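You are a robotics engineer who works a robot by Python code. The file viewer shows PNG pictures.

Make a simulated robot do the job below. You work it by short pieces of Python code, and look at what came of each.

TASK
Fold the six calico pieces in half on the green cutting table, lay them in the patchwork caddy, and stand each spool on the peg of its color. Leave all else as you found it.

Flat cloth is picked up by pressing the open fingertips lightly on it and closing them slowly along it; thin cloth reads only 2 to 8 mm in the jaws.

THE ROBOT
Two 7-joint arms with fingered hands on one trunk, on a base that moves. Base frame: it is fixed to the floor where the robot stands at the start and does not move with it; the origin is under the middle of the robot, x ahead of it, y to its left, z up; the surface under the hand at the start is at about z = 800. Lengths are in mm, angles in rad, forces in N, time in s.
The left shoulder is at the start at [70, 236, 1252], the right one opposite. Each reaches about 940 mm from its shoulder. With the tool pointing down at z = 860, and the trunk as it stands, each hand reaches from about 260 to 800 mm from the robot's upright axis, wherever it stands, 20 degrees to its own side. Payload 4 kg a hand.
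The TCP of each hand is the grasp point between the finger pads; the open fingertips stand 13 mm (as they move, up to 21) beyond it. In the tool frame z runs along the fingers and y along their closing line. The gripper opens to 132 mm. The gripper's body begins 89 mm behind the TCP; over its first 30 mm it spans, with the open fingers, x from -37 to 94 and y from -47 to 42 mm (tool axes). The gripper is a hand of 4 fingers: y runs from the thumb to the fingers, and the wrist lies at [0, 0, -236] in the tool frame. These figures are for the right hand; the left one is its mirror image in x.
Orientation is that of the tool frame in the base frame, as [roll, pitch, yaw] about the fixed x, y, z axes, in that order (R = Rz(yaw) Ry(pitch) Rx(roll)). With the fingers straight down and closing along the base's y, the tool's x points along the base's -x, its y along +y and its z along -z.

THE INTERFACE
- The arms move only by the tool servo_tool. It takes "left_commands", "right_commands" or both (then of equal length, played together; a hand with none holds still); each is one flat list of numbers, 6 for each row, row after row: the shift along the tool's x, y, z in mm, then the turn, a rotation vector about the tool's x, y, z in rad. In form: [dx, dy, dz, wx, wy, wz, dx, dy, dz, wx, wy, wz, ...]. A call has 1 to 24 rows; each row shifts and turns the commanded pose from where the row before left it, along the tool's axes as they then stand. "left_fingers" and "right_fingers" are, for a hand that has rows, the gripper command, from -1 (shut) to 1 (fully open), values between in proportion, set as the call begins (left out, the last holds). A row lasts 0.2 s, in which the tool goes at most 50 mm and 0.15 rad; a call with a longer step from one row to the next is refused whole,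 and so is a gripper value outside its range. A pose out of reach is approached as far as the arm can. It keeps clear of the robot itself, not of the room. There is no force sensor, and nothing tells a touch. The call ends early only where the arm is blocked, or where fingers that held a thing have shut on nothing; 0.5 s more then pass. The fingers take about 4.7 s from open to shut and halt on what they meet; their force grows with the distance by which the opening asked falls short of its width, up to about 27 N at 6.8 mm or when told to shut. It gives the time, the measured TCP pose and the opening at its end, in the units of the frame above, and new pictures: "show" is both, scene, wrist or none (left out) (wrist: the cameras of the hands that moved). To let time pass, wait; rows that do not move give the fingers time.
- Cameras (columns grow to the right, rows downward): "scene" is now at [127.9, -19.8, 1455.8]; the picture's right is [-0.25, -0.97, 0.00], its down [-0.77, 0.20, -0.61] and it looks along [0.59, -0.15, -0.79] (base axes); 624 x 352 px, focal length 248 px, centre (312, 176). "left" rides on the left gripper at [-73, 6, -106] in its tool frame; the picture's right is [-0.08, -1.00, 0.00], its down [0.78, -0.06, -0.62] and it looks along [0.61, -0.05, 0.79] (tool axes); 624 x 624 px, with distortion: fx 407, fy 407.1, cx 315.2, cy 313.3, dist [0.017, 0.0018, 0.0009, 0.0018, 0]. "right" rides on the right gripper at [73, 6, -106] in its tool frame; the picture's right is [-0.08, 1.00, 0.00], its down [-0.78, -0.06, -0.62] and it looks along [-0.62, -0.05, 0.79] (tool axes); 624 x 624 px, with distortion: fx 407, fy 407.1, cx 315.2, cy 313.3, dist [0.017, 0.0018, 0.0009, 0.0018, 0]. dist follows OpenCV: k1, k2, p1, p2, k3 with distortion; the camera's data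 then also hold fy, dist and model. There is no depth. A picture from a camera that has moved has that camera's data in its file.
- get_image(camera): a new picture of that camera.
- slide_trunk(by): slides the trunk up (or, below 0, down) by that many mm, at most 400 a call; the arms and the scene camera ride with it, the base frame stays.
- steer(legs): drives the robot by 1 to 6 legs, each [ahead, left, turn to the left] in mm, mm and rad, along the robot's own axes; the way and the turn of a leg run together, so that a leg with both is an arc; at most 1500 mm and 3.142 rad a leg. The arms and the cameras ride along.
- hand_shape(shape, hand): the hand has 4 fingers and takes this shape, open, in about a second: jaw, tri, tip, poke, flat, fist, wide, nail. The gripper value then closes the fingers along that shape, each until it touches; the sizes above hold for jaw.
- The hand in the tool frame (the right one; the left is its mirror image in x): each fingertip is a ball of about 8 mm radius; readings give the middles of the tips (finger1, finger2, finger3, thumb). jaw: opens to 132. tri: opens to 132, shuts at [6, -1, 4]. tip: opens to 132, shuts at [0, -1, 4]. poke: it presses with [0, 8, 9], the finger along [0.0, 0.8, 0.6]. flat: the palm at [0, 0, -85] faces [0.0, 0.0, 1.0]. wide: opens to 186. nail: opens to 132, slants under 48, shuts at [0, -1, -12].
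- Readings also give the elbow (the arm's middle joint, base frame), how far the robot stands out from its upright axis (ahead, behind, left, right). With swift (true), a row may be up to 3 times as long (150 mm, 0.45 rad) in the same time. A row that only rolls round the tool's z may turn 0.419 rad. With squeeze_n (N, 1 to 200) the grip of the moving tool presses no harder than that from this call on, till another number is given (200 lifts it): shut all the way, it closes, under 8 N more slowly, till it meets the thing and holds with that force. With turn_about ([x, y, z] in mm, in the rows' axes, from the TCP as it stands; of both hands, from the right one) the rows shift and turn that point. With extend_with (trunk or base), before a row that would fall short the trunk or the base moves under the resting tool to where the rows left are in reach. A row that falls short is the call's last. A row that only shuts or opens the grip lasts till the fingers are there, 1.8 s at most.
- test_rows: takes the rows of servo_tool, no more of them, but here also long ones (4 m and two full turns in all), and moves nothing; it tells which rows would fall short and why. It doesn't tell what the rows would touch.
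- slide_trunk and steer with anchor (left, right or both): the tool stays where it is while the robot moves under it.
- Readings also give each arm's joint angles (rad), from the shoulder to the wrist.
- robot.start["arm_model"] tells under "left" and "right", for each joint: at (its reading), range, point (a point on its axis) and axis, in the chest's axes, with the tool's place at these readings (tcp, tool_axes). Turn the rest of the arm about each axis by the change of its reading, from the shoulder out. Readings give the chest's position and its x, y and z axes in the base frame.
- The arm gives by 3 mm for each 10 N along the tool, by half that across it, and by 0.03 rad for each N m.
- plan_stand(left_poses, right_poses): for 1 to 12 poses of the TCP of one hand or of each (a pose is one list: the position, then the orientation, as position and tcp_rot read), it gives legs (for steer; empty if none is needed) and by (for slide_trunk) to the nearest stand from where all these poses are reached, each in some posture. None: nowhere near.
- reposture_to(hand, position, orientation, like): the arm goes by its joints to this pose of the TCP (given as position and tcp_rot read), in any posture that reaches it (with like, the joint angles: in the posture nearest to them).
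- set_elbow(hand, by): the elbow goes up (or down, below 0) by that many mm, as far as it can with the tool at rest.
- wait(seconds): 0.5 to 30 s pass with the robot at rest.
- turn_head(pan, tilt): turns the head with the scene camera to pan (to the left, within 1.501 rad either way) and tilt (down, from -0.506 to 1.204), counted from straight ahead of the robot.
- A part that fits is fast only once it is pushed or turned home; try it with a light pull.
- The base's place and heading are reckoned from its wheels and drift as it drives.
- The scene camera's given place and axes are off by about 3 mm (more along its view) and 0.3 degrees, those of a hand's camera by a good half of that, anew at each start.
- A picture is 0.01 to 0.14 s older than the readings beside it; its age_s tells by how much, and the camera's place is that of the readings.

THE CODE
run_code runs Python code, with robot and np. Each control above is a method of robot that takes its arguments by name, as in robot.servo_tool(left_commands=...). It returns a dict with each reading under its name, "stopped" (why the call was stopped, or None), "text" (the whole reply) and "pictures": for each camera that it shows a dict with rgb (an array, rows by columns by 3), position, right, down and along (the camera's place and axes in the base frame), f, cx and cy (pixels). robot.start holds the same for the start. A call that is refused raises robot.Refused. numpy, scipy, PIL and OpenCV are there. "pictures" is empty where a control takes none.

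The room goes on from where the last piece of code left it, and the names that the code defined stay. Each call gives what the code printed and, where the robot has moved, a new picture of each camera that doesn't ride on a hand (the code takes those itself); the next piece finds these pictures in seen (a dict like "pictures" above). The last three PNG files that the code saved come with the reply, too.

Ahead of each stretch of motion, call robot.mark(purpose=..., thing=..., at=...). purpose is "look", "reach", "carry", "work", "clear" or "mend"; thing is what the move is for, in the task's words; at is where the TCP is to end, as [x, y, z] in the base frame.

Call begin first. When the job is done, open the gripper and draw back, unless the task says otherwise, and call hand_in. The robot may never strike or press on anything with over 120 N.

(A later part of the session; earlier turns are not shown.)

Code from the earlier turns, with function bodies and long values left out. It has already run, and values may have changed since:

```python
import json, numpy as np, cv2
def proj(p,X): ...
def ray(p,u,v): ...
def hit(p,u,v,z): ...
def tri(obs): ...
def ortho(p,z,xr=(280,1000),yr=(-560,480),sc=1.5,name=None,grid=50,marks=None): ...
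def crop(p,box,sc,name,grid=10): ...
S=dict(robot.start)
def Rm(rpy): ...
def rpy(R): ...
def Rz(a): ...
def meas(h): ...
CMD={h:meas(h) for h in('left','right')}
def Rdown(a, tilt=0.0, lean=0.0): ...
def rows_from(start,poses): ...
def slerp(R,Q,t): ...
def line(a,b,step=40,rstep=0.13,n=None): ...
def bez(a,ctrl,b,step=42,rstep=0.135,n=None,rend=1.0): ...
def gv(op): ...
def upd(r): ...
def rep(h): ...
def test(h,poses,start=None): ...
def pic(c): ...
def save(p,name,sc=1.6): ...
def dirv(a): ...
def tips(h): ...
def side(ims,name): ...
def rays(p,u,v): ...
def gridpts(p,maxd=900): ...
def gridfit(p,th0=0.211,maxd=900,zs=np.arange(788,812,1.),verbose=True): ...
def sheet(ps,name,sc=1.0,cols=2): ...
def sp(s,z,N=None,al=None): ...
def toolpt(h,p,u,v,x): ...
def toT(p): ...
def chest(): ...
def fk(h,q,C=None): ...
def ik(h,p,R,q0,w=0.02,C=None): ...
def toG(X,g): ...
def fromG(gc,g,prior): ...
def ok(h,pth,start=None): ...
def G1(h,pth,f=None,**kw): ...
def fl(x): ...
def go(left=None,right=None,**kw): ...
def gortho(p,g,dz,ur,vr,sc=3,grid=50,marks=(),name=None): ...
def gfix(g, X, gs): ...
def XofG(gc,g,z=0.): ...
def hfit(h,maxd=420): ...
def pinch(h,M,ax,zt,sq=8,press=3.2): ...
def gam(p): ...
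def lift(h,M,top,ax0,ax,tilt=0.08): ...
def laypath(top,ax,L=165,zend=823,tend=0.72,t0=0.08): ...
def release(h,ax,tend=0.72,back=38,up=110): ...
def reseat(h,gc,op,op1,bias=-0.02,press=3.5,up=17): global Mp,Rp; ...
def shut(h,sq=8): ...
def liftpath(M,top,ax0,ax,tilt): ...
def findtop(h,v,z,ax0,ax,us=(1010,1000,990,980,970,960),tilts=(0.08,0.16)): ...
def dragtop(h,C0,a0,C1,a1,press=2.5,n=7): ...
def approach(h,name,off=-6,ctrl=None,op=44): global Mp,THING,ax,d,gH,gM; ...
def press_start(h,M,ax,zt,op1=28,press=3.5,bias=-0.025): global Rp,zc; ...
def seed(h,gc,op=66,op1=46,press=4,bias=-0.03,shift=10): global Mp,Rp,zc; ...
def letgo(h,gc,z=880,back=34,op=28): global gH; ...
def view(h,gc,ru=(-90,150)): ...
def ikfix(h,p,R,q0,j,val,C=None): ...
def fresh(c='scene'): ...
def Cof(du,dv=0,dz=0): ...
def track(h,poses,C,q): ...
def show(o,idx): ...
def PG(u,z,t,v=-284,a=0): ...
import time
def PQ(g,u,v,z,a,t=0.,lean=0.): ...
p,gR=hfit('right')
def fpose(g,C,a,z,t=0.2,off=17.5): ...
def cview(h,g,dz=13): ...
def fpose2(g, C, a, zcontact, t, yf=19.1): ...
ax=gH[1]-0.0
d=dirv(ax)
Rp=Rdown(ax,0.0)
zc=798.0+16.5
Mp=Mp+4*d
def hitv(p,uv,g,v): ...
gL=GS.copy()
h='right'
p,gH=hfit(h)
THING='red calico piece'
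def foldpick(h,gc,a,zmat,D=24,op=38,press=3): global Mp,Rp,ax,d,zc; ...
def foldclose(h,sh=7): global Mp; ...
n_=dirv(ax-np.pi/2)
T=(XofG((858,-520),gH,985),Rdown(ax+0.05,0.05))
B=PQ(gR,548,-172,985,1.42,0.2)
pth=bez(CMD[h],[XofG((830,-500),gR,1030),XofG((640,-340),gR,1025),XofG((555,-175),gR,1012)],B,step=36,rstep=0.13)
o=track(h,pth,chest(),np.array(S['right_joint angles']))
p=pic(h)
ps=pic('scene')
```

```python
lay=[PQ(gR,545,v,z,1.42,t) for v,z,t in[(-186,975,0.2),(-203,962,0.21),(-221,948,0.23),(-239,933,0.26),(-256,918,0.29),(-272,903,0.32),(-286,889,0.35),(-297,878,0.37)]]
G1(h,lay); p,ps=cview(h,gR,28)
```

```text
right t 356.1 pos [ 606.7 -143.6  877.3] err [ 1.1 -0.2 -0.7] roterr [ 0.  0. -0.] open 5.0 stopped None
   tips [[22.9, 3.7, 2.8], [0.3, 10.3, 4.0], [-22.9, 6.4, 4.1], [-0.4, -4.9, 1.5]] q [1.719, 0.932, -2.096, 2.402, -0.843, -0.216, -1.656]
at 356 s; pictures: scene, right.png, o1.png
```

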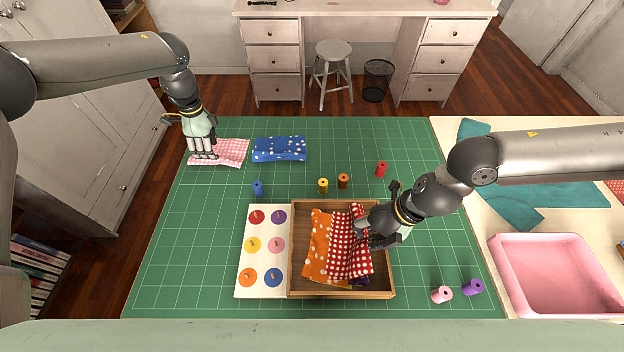

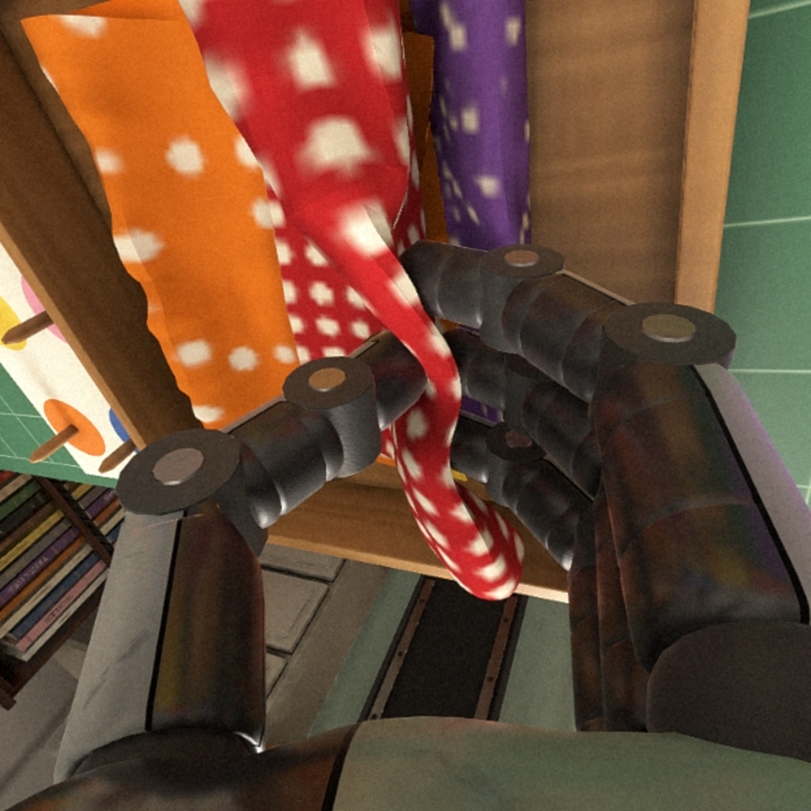

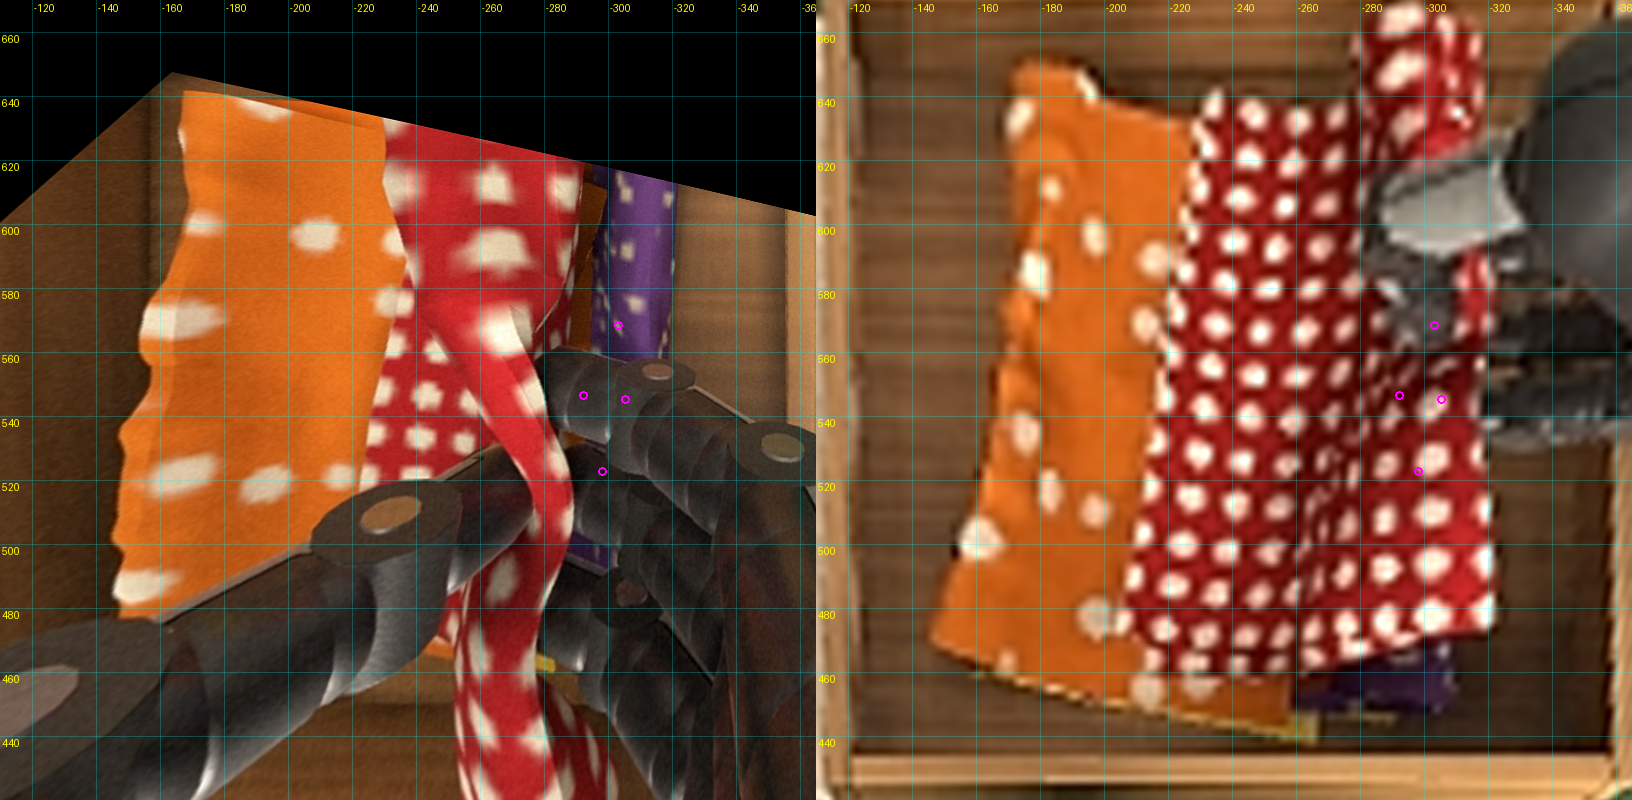

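```python
lay=[PQ(gR,545,v,z,1.42,t) for v,z,t in[(-302,868,0.39),(-304,859,0.4)]]
G1(h,lay,quiet=True)
robot.mark(purpose='clear',thing=THING,at=fl(XofG((555,-345),gR,930)))
pth=[PQ(gR,u,v,z,1.42,t) for u,v,z,t in[(545,-305,861,0.4),(545,-308,866,0.39),(545,-314,872,0.36),(545,-321,884,0.31),(547,-331,903,0.25),(552,-348,925,0.18)]]
G1(h,pth,26); time.sleep(0.4); p,ps=cview(h,gR,28)
```

```text
right t 359.0 pos [ 625.4 -191.4  924.4] err [ 2.   0.3 -0.6] roterr [-0.    0.   -0.01] open 26.5 stopped None
   tips [[22.9, 21.3, 4.8], [0.4, 21.5, 4.5], [-23.3, 20.5, 5.5], [-0.1, -23.0, 3.1]] q [1.923, 0.913, -2.066, 2.436, -1.093, -0.031, -1.511]
at 359 s; pictures: scene, right.png, o1.png
```

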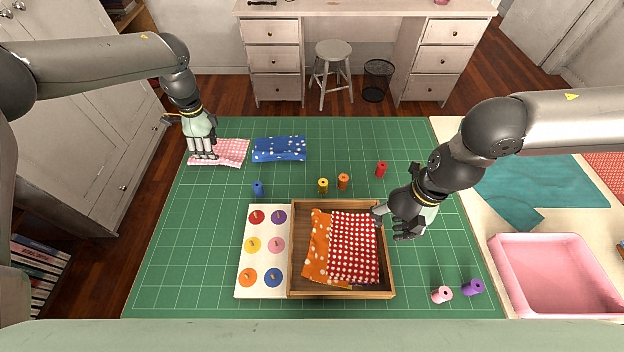

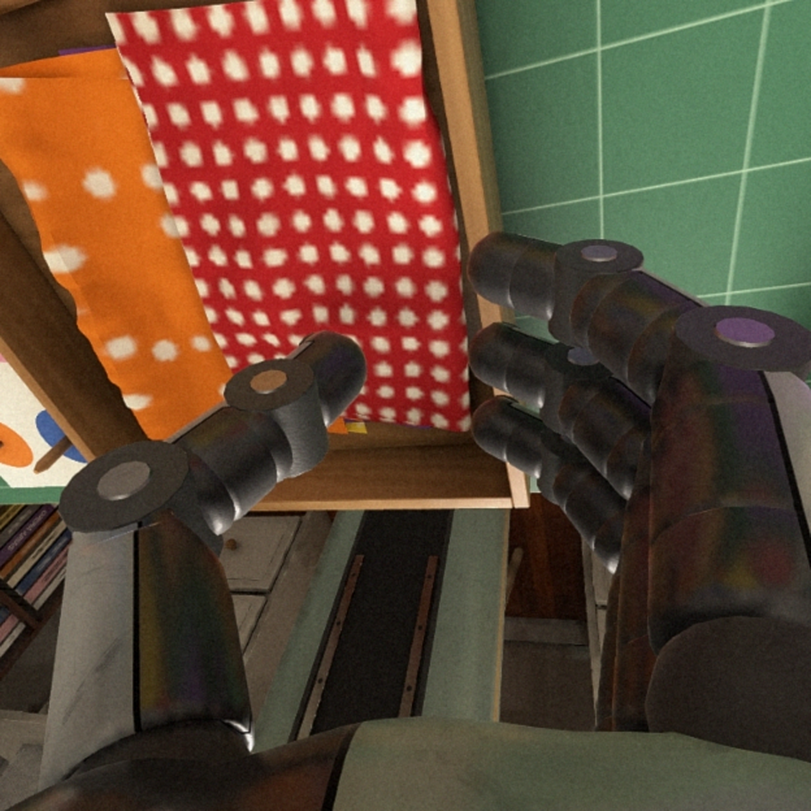

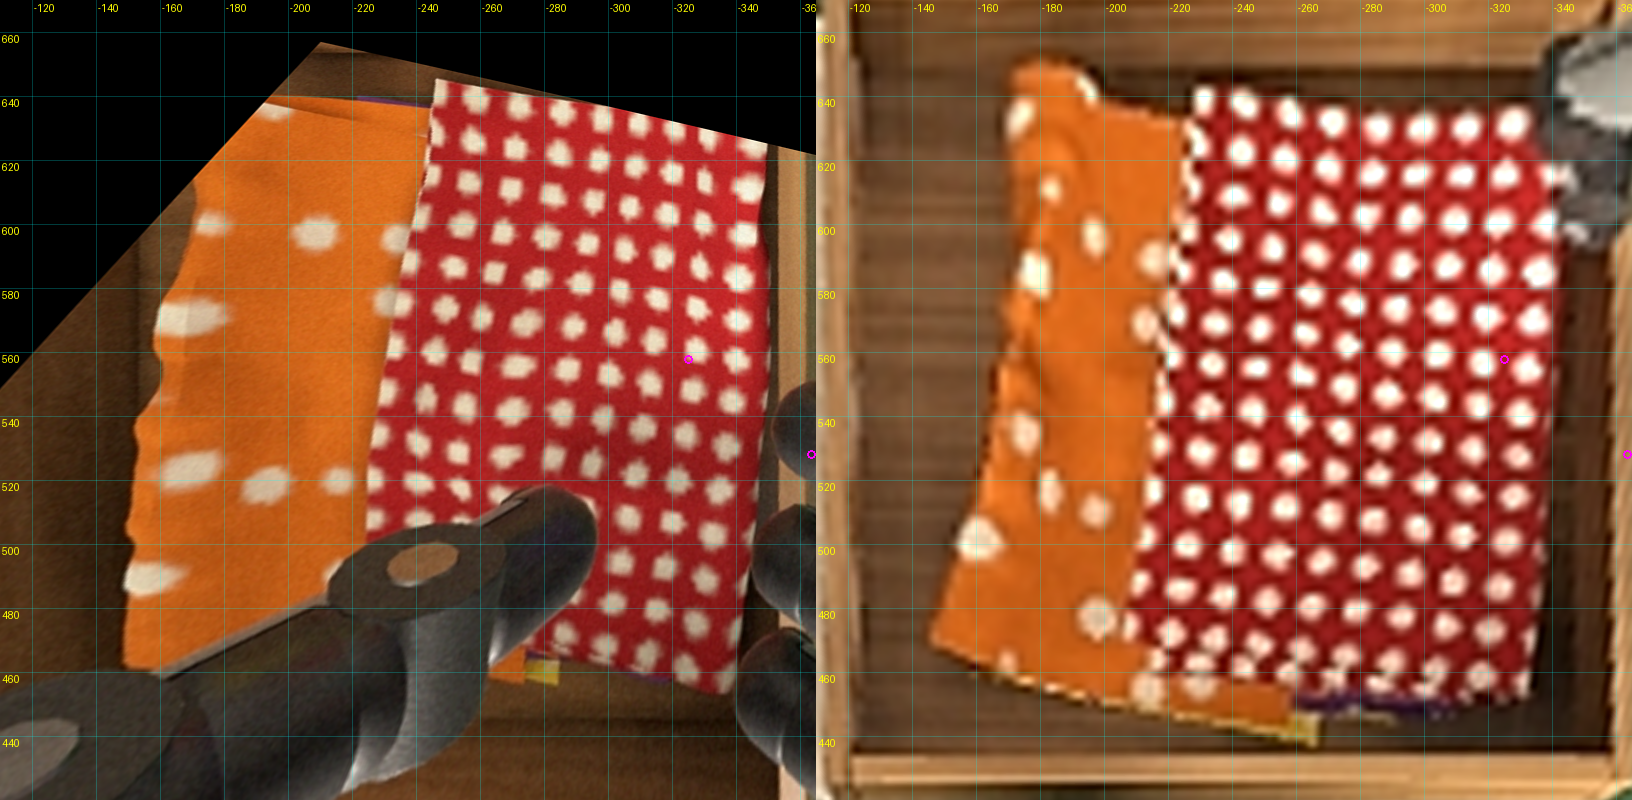

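```python
B=PQ(gR,785,-400,905,0.2)
robot.mark(purpose='clear',thing=THING,at=fl(B[0]))
pth=bez(CMD['right'],[XofG((580,-400),gR,955),XofG((740,-420),gR,940)],B,step=34)
G1('right',pth,46)
h='left'; THING='pink calico piece'; p,gH=hfit(h); view(h,(860,148),(-90,130))
```

```text
right t 361.6 pos [ 863.5 -191.5  904.4] err [ 1.3  0.8 -0.6] roterr [ 0.  0. -0.] open 46.2 stopped None
   tips [[22.8, 31.3, 5.6], [0.4, 31.2, 5.0], [-24.1, 31.0, 5.0], [-0.7, -32.1, 3.4]] q [1.798, 0.559, -2.058, 1.477, -1.22, 0.225, -0.843]
n 2391 z,th,u0,v0 [797.58   0.24  10.96 -30.  ] med res 0.59
at 362 s; pictures: scene, o1.png, left.png
```

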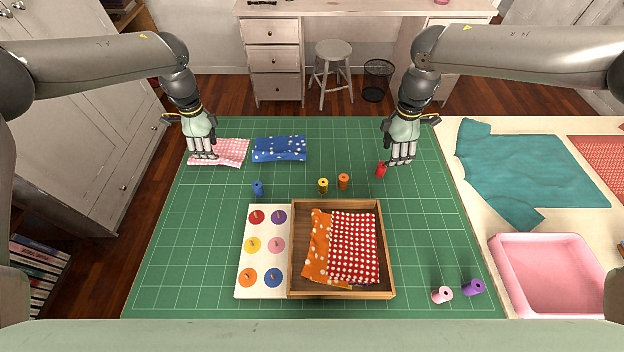

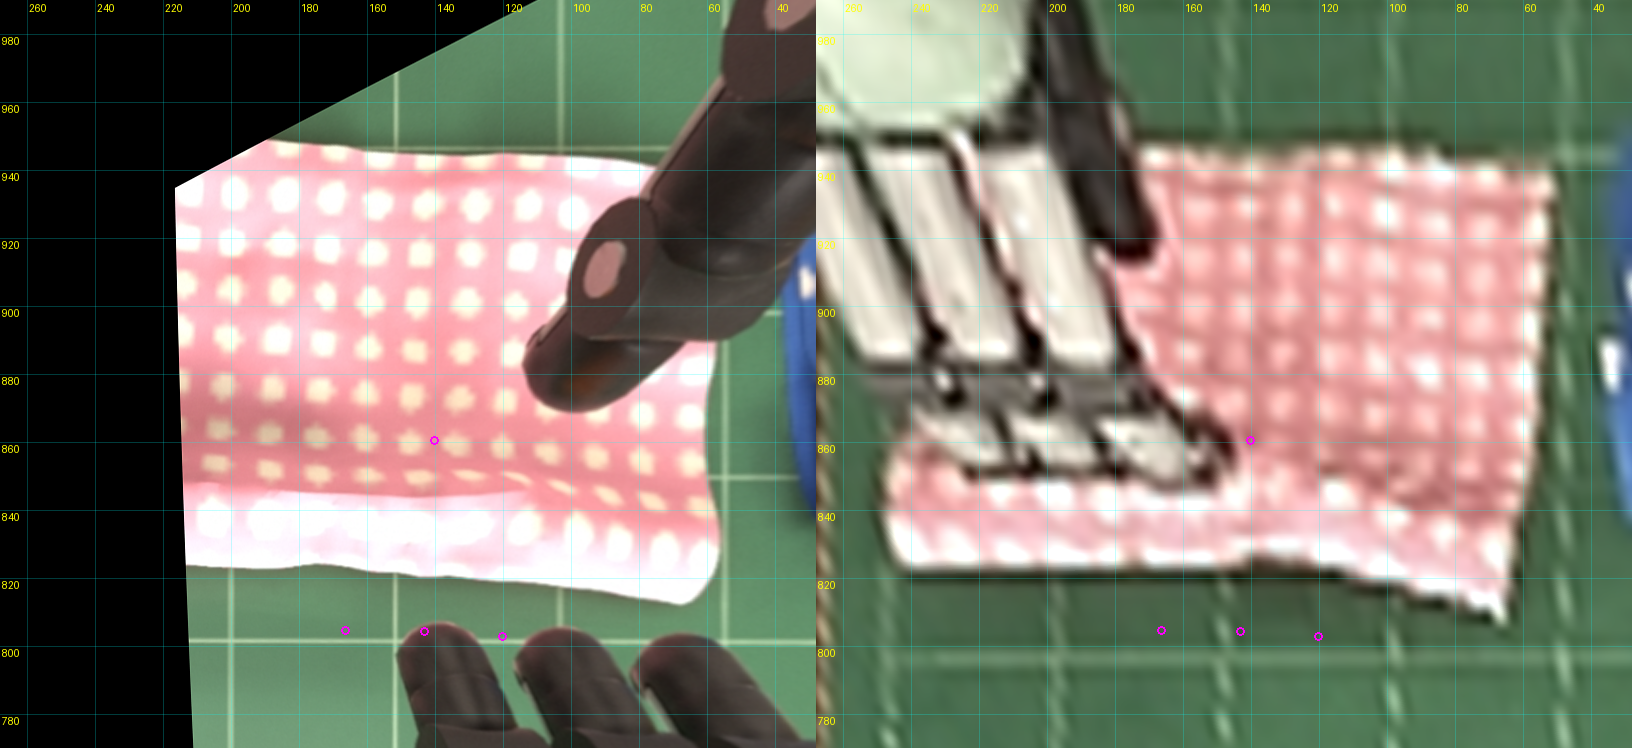

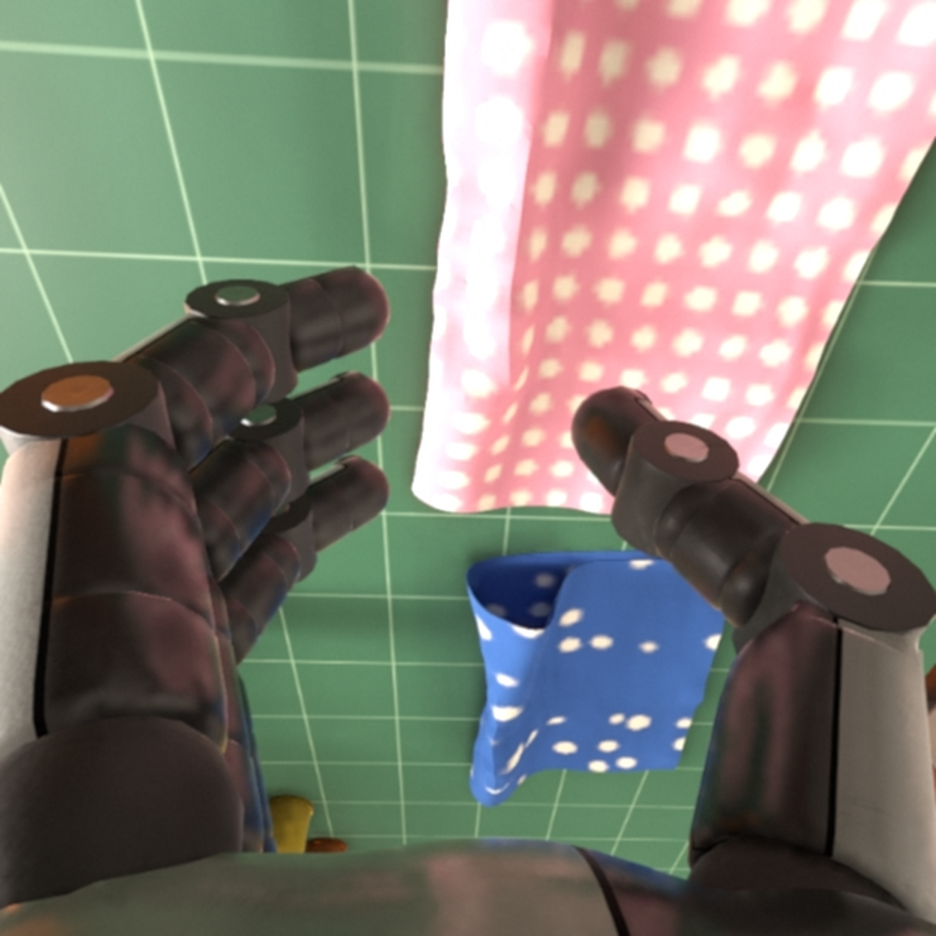

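```python
foldpick('left',(829,149),-0.05,797.0)
```

```text
left t 362.9 pos [777.9 360.8 812.3] err [ 1.4 -1.1  1.8] roterr [ 0.01 -0.    0.  ] open 38.2 stopped None
   tips [[-23.4, 27.2, 4.6], [0.1, 26.1, 4.5], [23.0, 27.5, 5.3], [0.6, -27.6, 2.9]] q [1.616, 0.55, -2.164, 1.1, -1.066, 0.274, -0.998]
left t 364.2 pos [801.1 364.8 812. ] err [ 1.  -1.5  1.5] roterr [-0.  0. -0.] open 38.2 stopped None
   tips [[-23.4, 27.2, 4.6], [0.1, 26.1, 4.5], [23.5, 27.9, 5.3], [0.6, -27.6, 2.9]] q [1.588, 0.457, -2.19, 0.916, -1.07, 0.374, -1.065]
at 364 s; pictures: scene, left.png, o1.png
```

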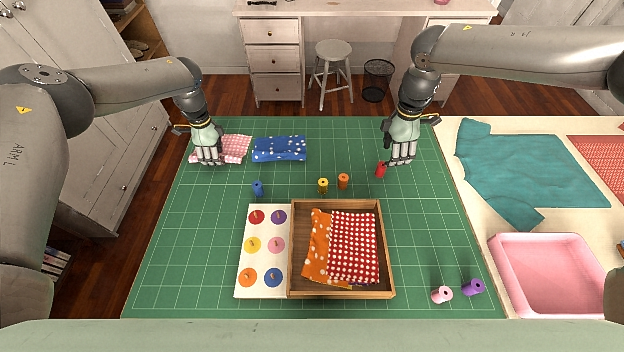

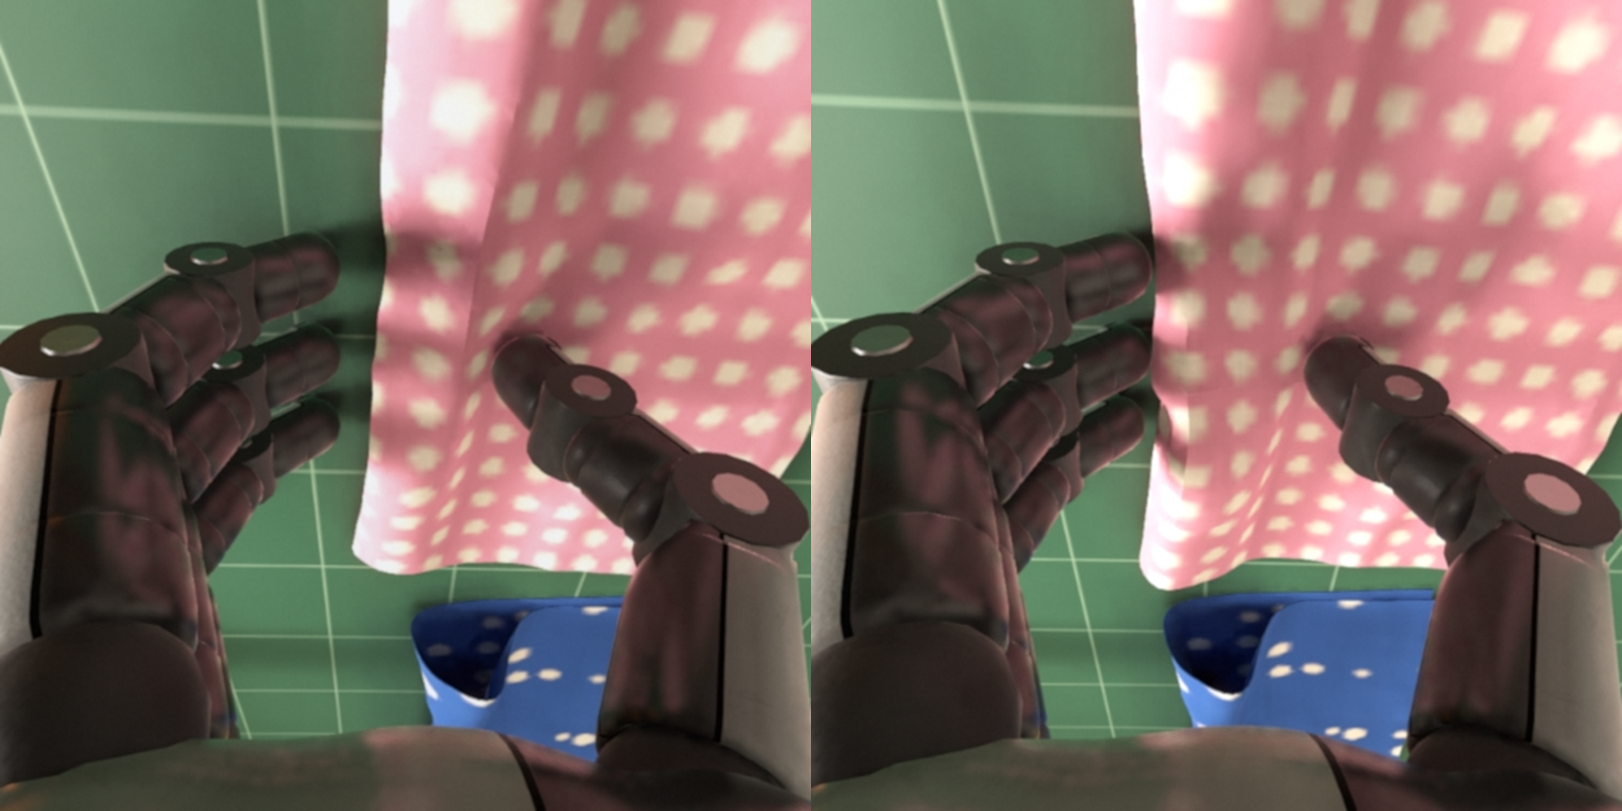

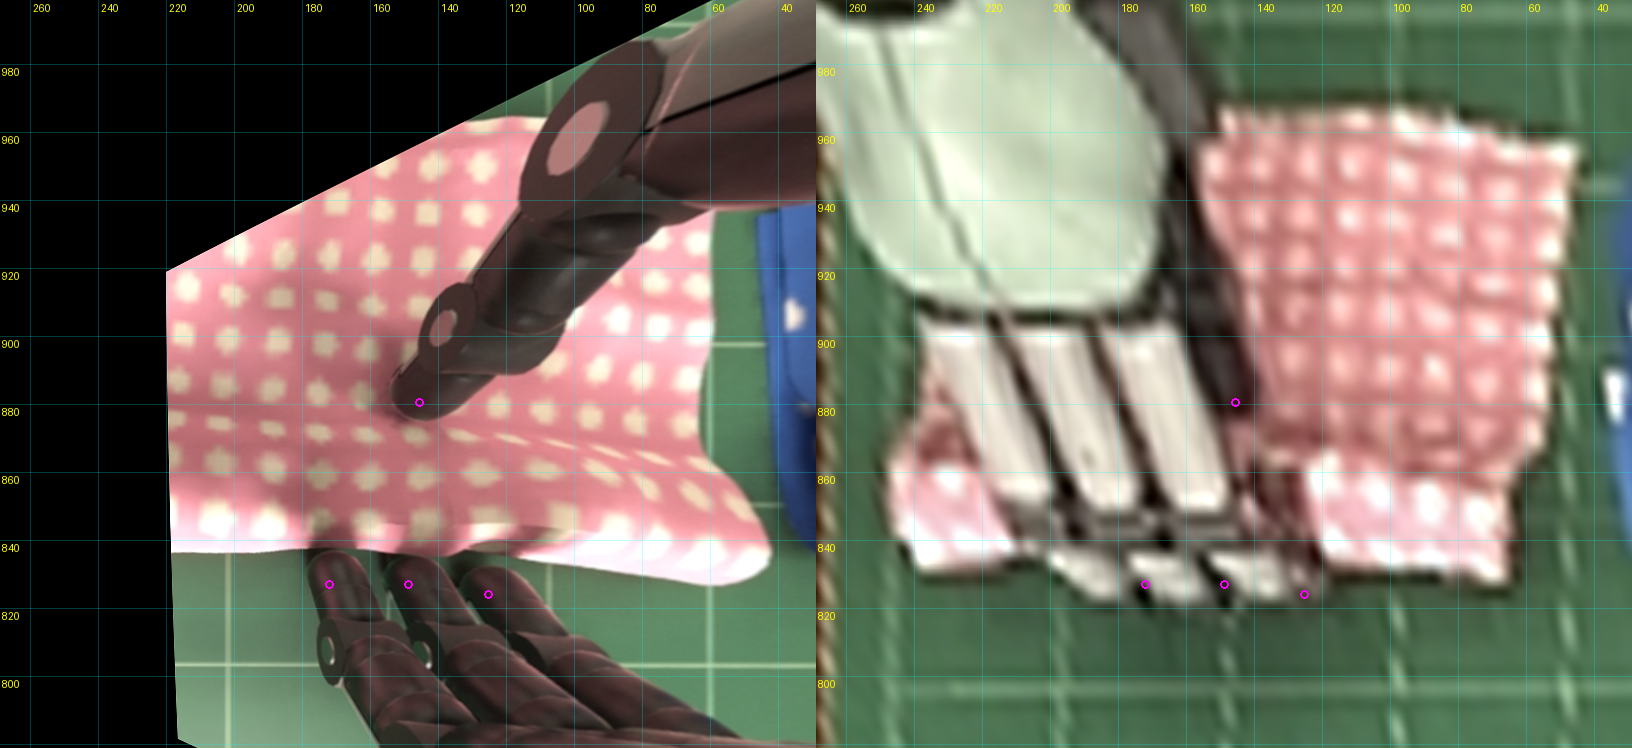

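```python
foldclose('left')
```

```text
left t 367.3 pos [795.  363.7 814.5] err [ 1.7 -1.3 -0.3] roterr [ 0. -0. -0.] open 5.5 stopped None
   tips [[-23.1, 7.0, 3.8], [-0.1, 9.0, 4.5], [22.5, 5.9, 4.4], [-0.3, -6.9, 1.1]] q [1.604, 0.494, -2.175, 0.99, -1.072, 0.332, -1.04]
tipdist 16.260688792299025
at 367 s; pictures: scene, left.png
```

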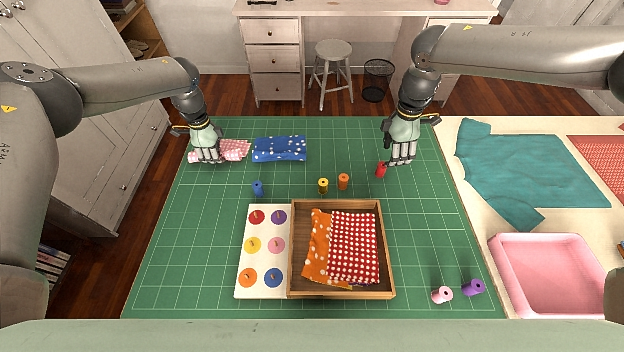

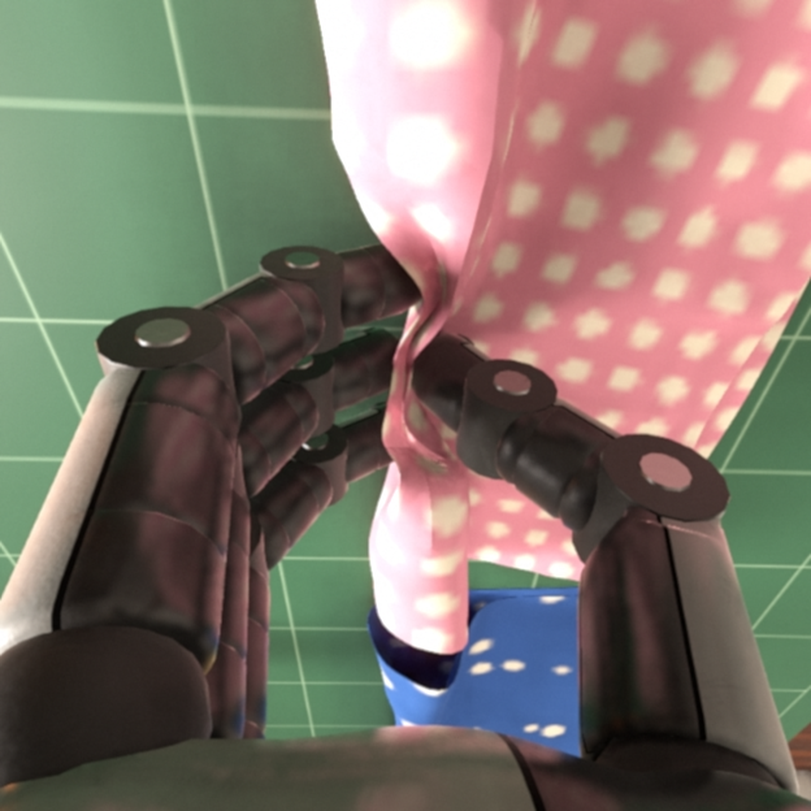

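```python
robot.mark(purpose='carry',thing=THING,at=fl(XofG((546,-172),gL,860)))
T=(XofG((868,140),gH,975),Rdown(ax-0.05,0.05))
pth=[(Mp+[0,0,zc+9],Rp),(Mp+3*d+[0,0,zc+23],Rp)]; pth+=bez(pth[-1],[Mp+28*d+[0,0,890]],T,n=5)
G1(h,pth); p0=pic(h); ps0=pic('scene')
save(p0,'left.png',1.3); crop(ps0,(130,80,280,200),7,'c.png')
```

```text
left t 369.2 pos [818.5 359.4 975.2] err [ 1.3 -1.6  0.2] roterr [ 0. -0. -0.] open 1.0 stopped None
   tips [[-22.5, 3.8, 3.9], [-0.2, 9.7, 5.9], [23.0, 3.7, 3.8], [-0.3, -7.1, 2.2]] q [1.881, 0.51, -2.14, 1.066, -1.283, 0.41, -1.114]
at 369 s; pictures: scene, left.png, c.png
```

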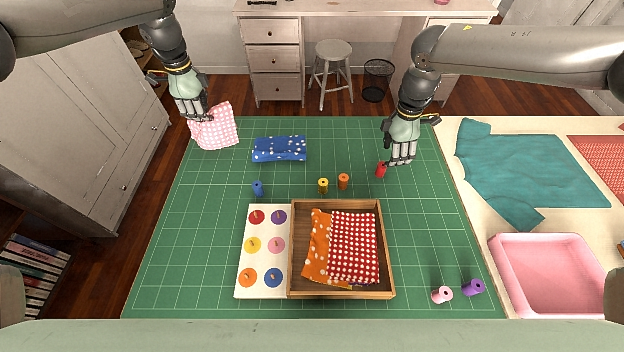

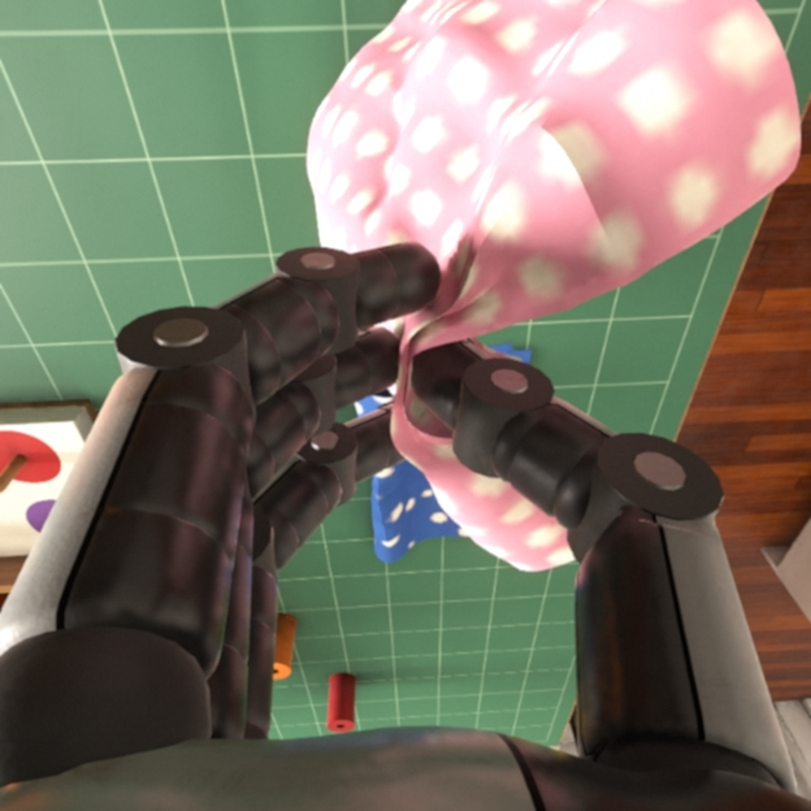

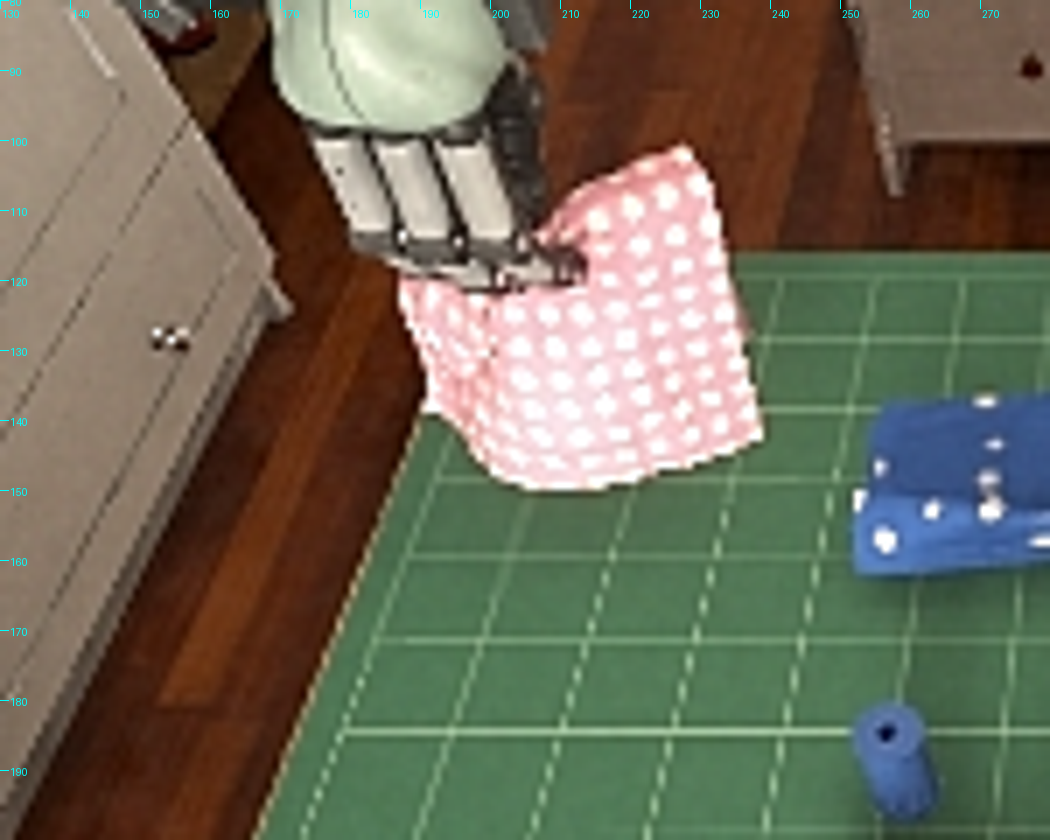

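```python
B=PQ(gL,550,-332,988,-1.6,0.3)
pth=bez(CMD[h],[XofG((850,120),gL,1030),XofG((650,-100),gL,1032),XofG((560,-325),gL,1015)],B,step=40,rstep=0.13)
print([(toG(a,gL).round().tolist(),round(a[2])) for a,_ in pth])
o=track(h,pth,chest(),np.array(S['left_joint angles'])); show(o,[0,3,6,9,len(pth)-1])
G1(h,pth); time.sleep(0.5)
p=pic(h); ps=pic('scene'); save(p,'left.png',1.3); crop(ps,(280,160,450,310),6,'c.png')
```

```text
[([845.0, 122.0], 996), ([822.0, 92.0], 1006), ([798.0, 61.0], 1012), ([775.0, 30.0], 1016), ([752.0, -2.0], 1019), ([729.0, -34.0], 1020), ([707.0, -66.0], 1021), ([685.0, -99.0], 1021), ([664.0, -132.0], 1020), ([644.0, -165.0], 1019), ([624.0, -199.0], 1017), ([604.0, -233.0], 1014), ([585.0, -267.0], 1009), ([567.0, -301.0], 1003), ([550.0, -332.0], 988)]
   0 [ 1.93  0.55 -2.11  1.2  -1.29  0.39 -1.12] 0.0 0.0 elbow [556. 222.] 1345
   3 [ 2.    0.62 -2.    1.64 -1.26  0.31 -1.05] 0.0 0.0 elbow [536. 244.] 1363
   6 [ 2.01  0.57 -1.9   1.9  -1.19  0.27 -1.01] 0.0 0.0 elbow [543. 228.] 1371
   9 [ 1.98  0.41 -1.82  2.02 -1.12  0.23 -1.01] 0.0 0.0 elbow [565. 177.] 1375
   14 [ 1.91 -0.   -1.77  1.93 -0.98  0.14 -1.18] 0.0 0.0 elbow [589.  33.] 1360
left t 373.8 pos [ 619.9 -179.3  987.9] err [ 0.5 -1.9 -0.1] roterr [-0.  0. -0.] open 1.0 stopped None
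   tips [[-22.5, 3.8, 3.9], [-0.2, 9.7, 5.9], [23.0, 3.7, 3.8], [-0.3, -7.1, 2.2]] q [1.93, -0.003, -1.778, 1.939, -0.958, 0.15, -1.169]
at 374 s; pictures: scene, left.png, c.png
```

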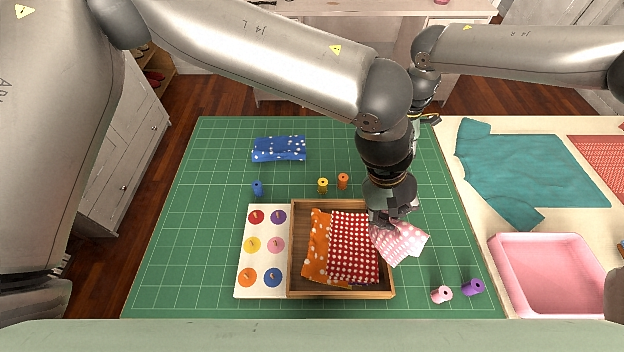

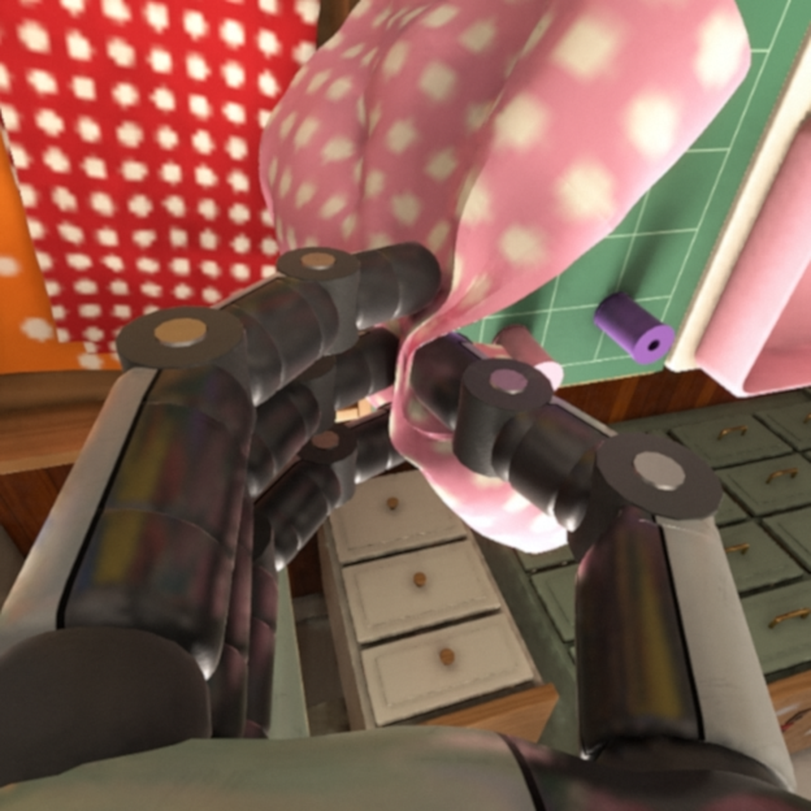

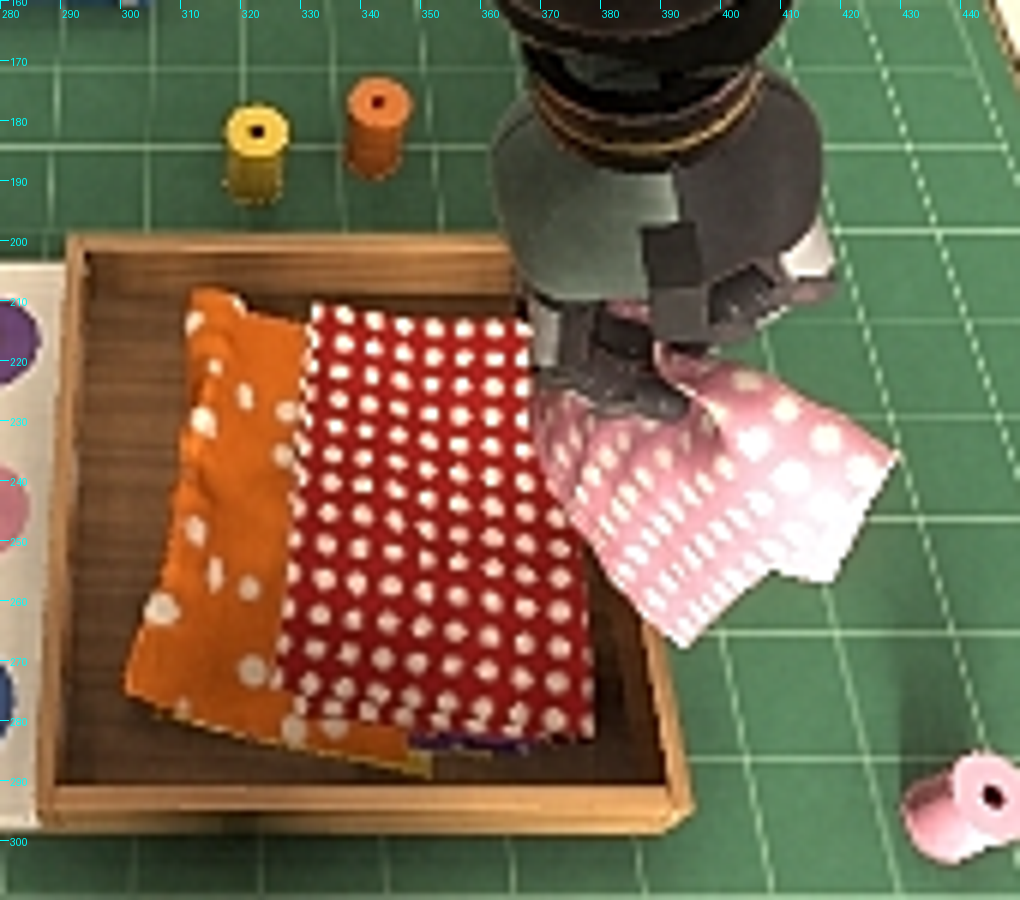

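```python
lay=[PQ(gL,546,v,z,-1.6,t) for v,z,t in[(-333,968,0.3),(-324,951,0.3),(-305,941,0.3),(-283,933,0.31),(-261,924,0.32),(-240,913,0.34),(-220,900,0.36),(-202,888,0.38),(-189,877,0.4)]]
G1(h,lay); p,ps=cview(h,gL,24)
```

```text
left t 377.0 pos [583.4 -39.9 876.5] err [ 0.  -1.  -0.5] roterr [-0. -0.  0.] open 1.0 stopped None
   tips [[-22.5, 3.8, 3.9], [-0.2, 9.7, 5.9], [23.0, 3.7, 3.8], [-0.3, -7.1, 2.2]] q [1.726, 0.438, -2.063, 2.227, -0.742, -0.178, -1.515]
at 377 s; pictures: scene, left.png, o1.png
```

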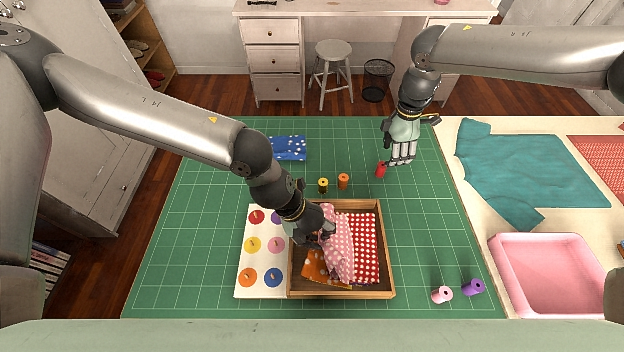

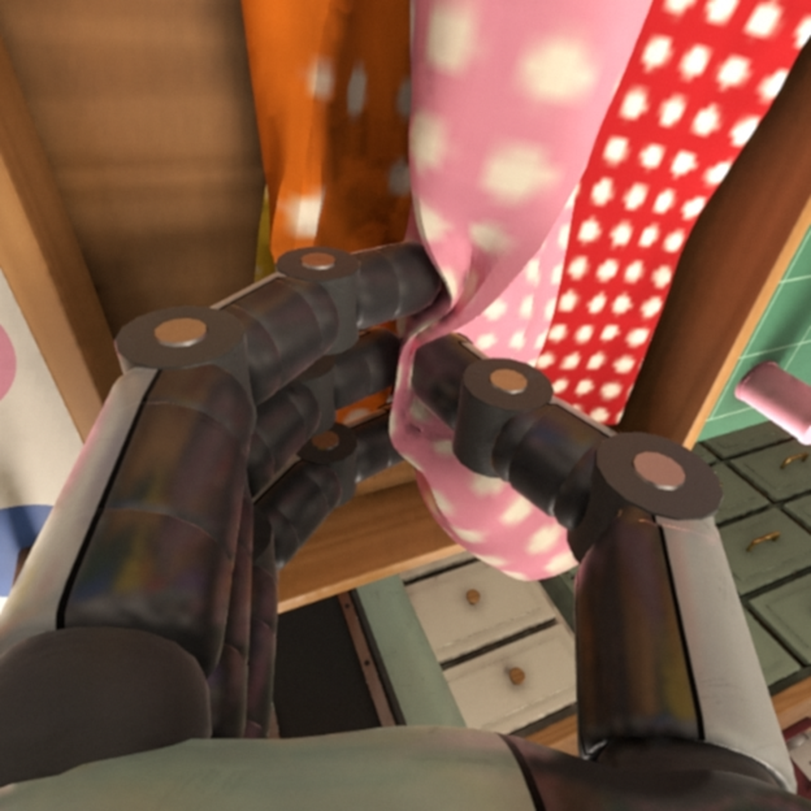

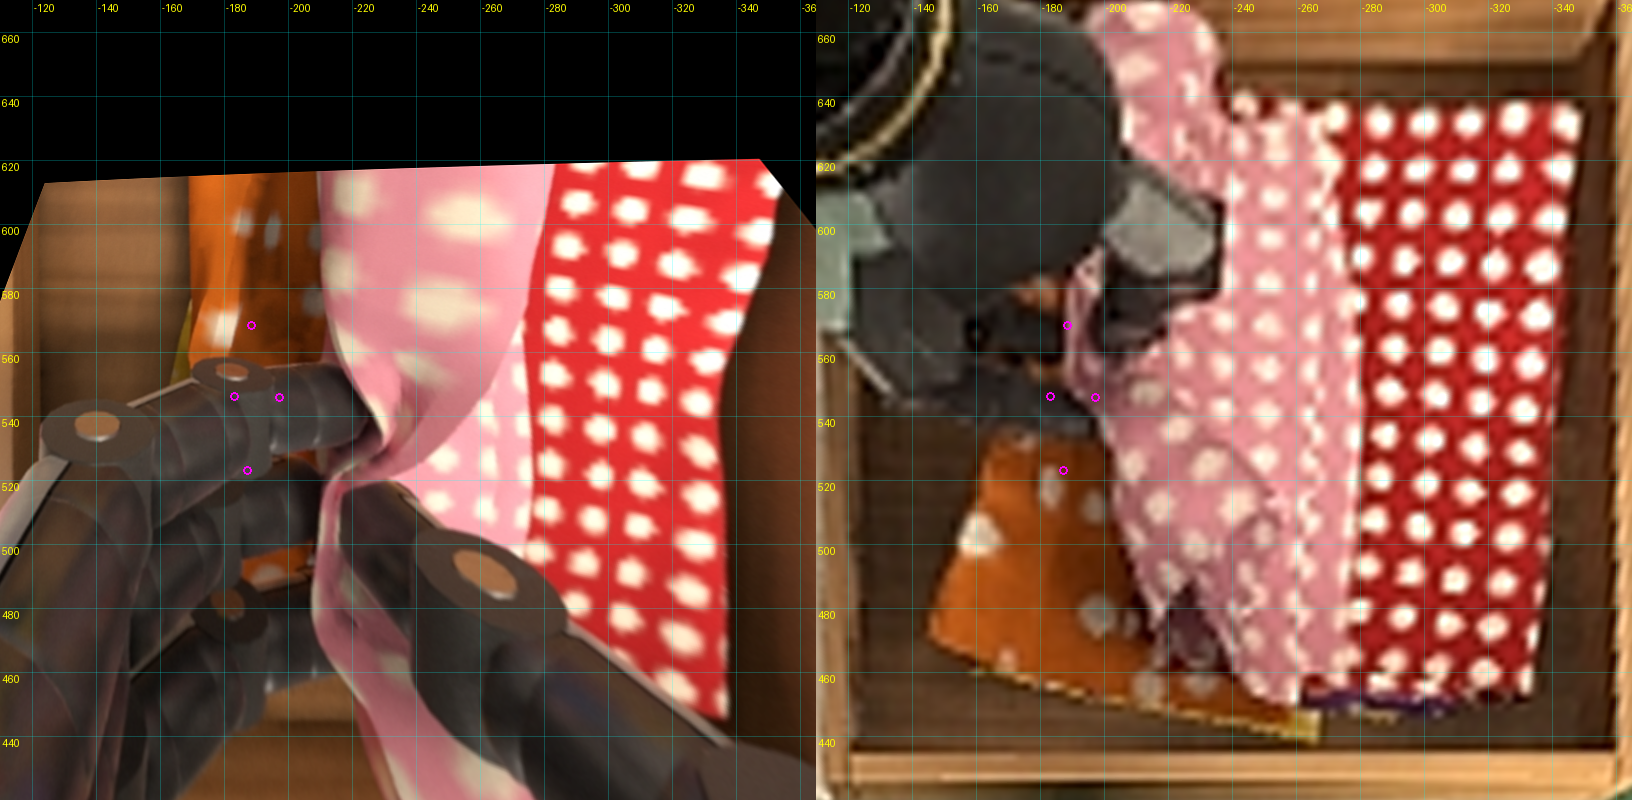

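```python
lay=[PQ(gL,546,v,z,-1.6,t) for v,z,t in[(-186,867,0.42),(-184,858,0.44),(-183,852,0.45)]]
G1(h,lay,quiet=True)
robot.mark(purpose='clear',thing=THING,at=fl(XofG((560,-150),gL,925)))
pth=[PQ(gL,u,v,z,-1.6,t) for u,v,z,t in[(546,-181,854,0.45),(546,-176,858,0.43),(546,-169,865,0.39),(547,-162,877,0.33),(550,-157,897,0.26),(557,-150,921,0.18)]]
G1(h,pth,28); time.sleep(0.5); p,ps=cview(h,gL,24)
```

```text
left t 380.0 pos [586.   -0.3 921.8] err [ 0.7 -1.9  0.8] roterr [ 0. -0. -0.] open 28.0 stopped None
   tips [[-22.8, 22.8, 4.8], [-0.2, 21.8, 5.6], [22.8, 22.3, 4.4], [-0.7, -22.8, 3.1]] q [1.911, 0.365, -2.014, 2.244, -0.953, 0.012, -1.346]
at 380 s; pictures: scene, left.png, o1.png
```

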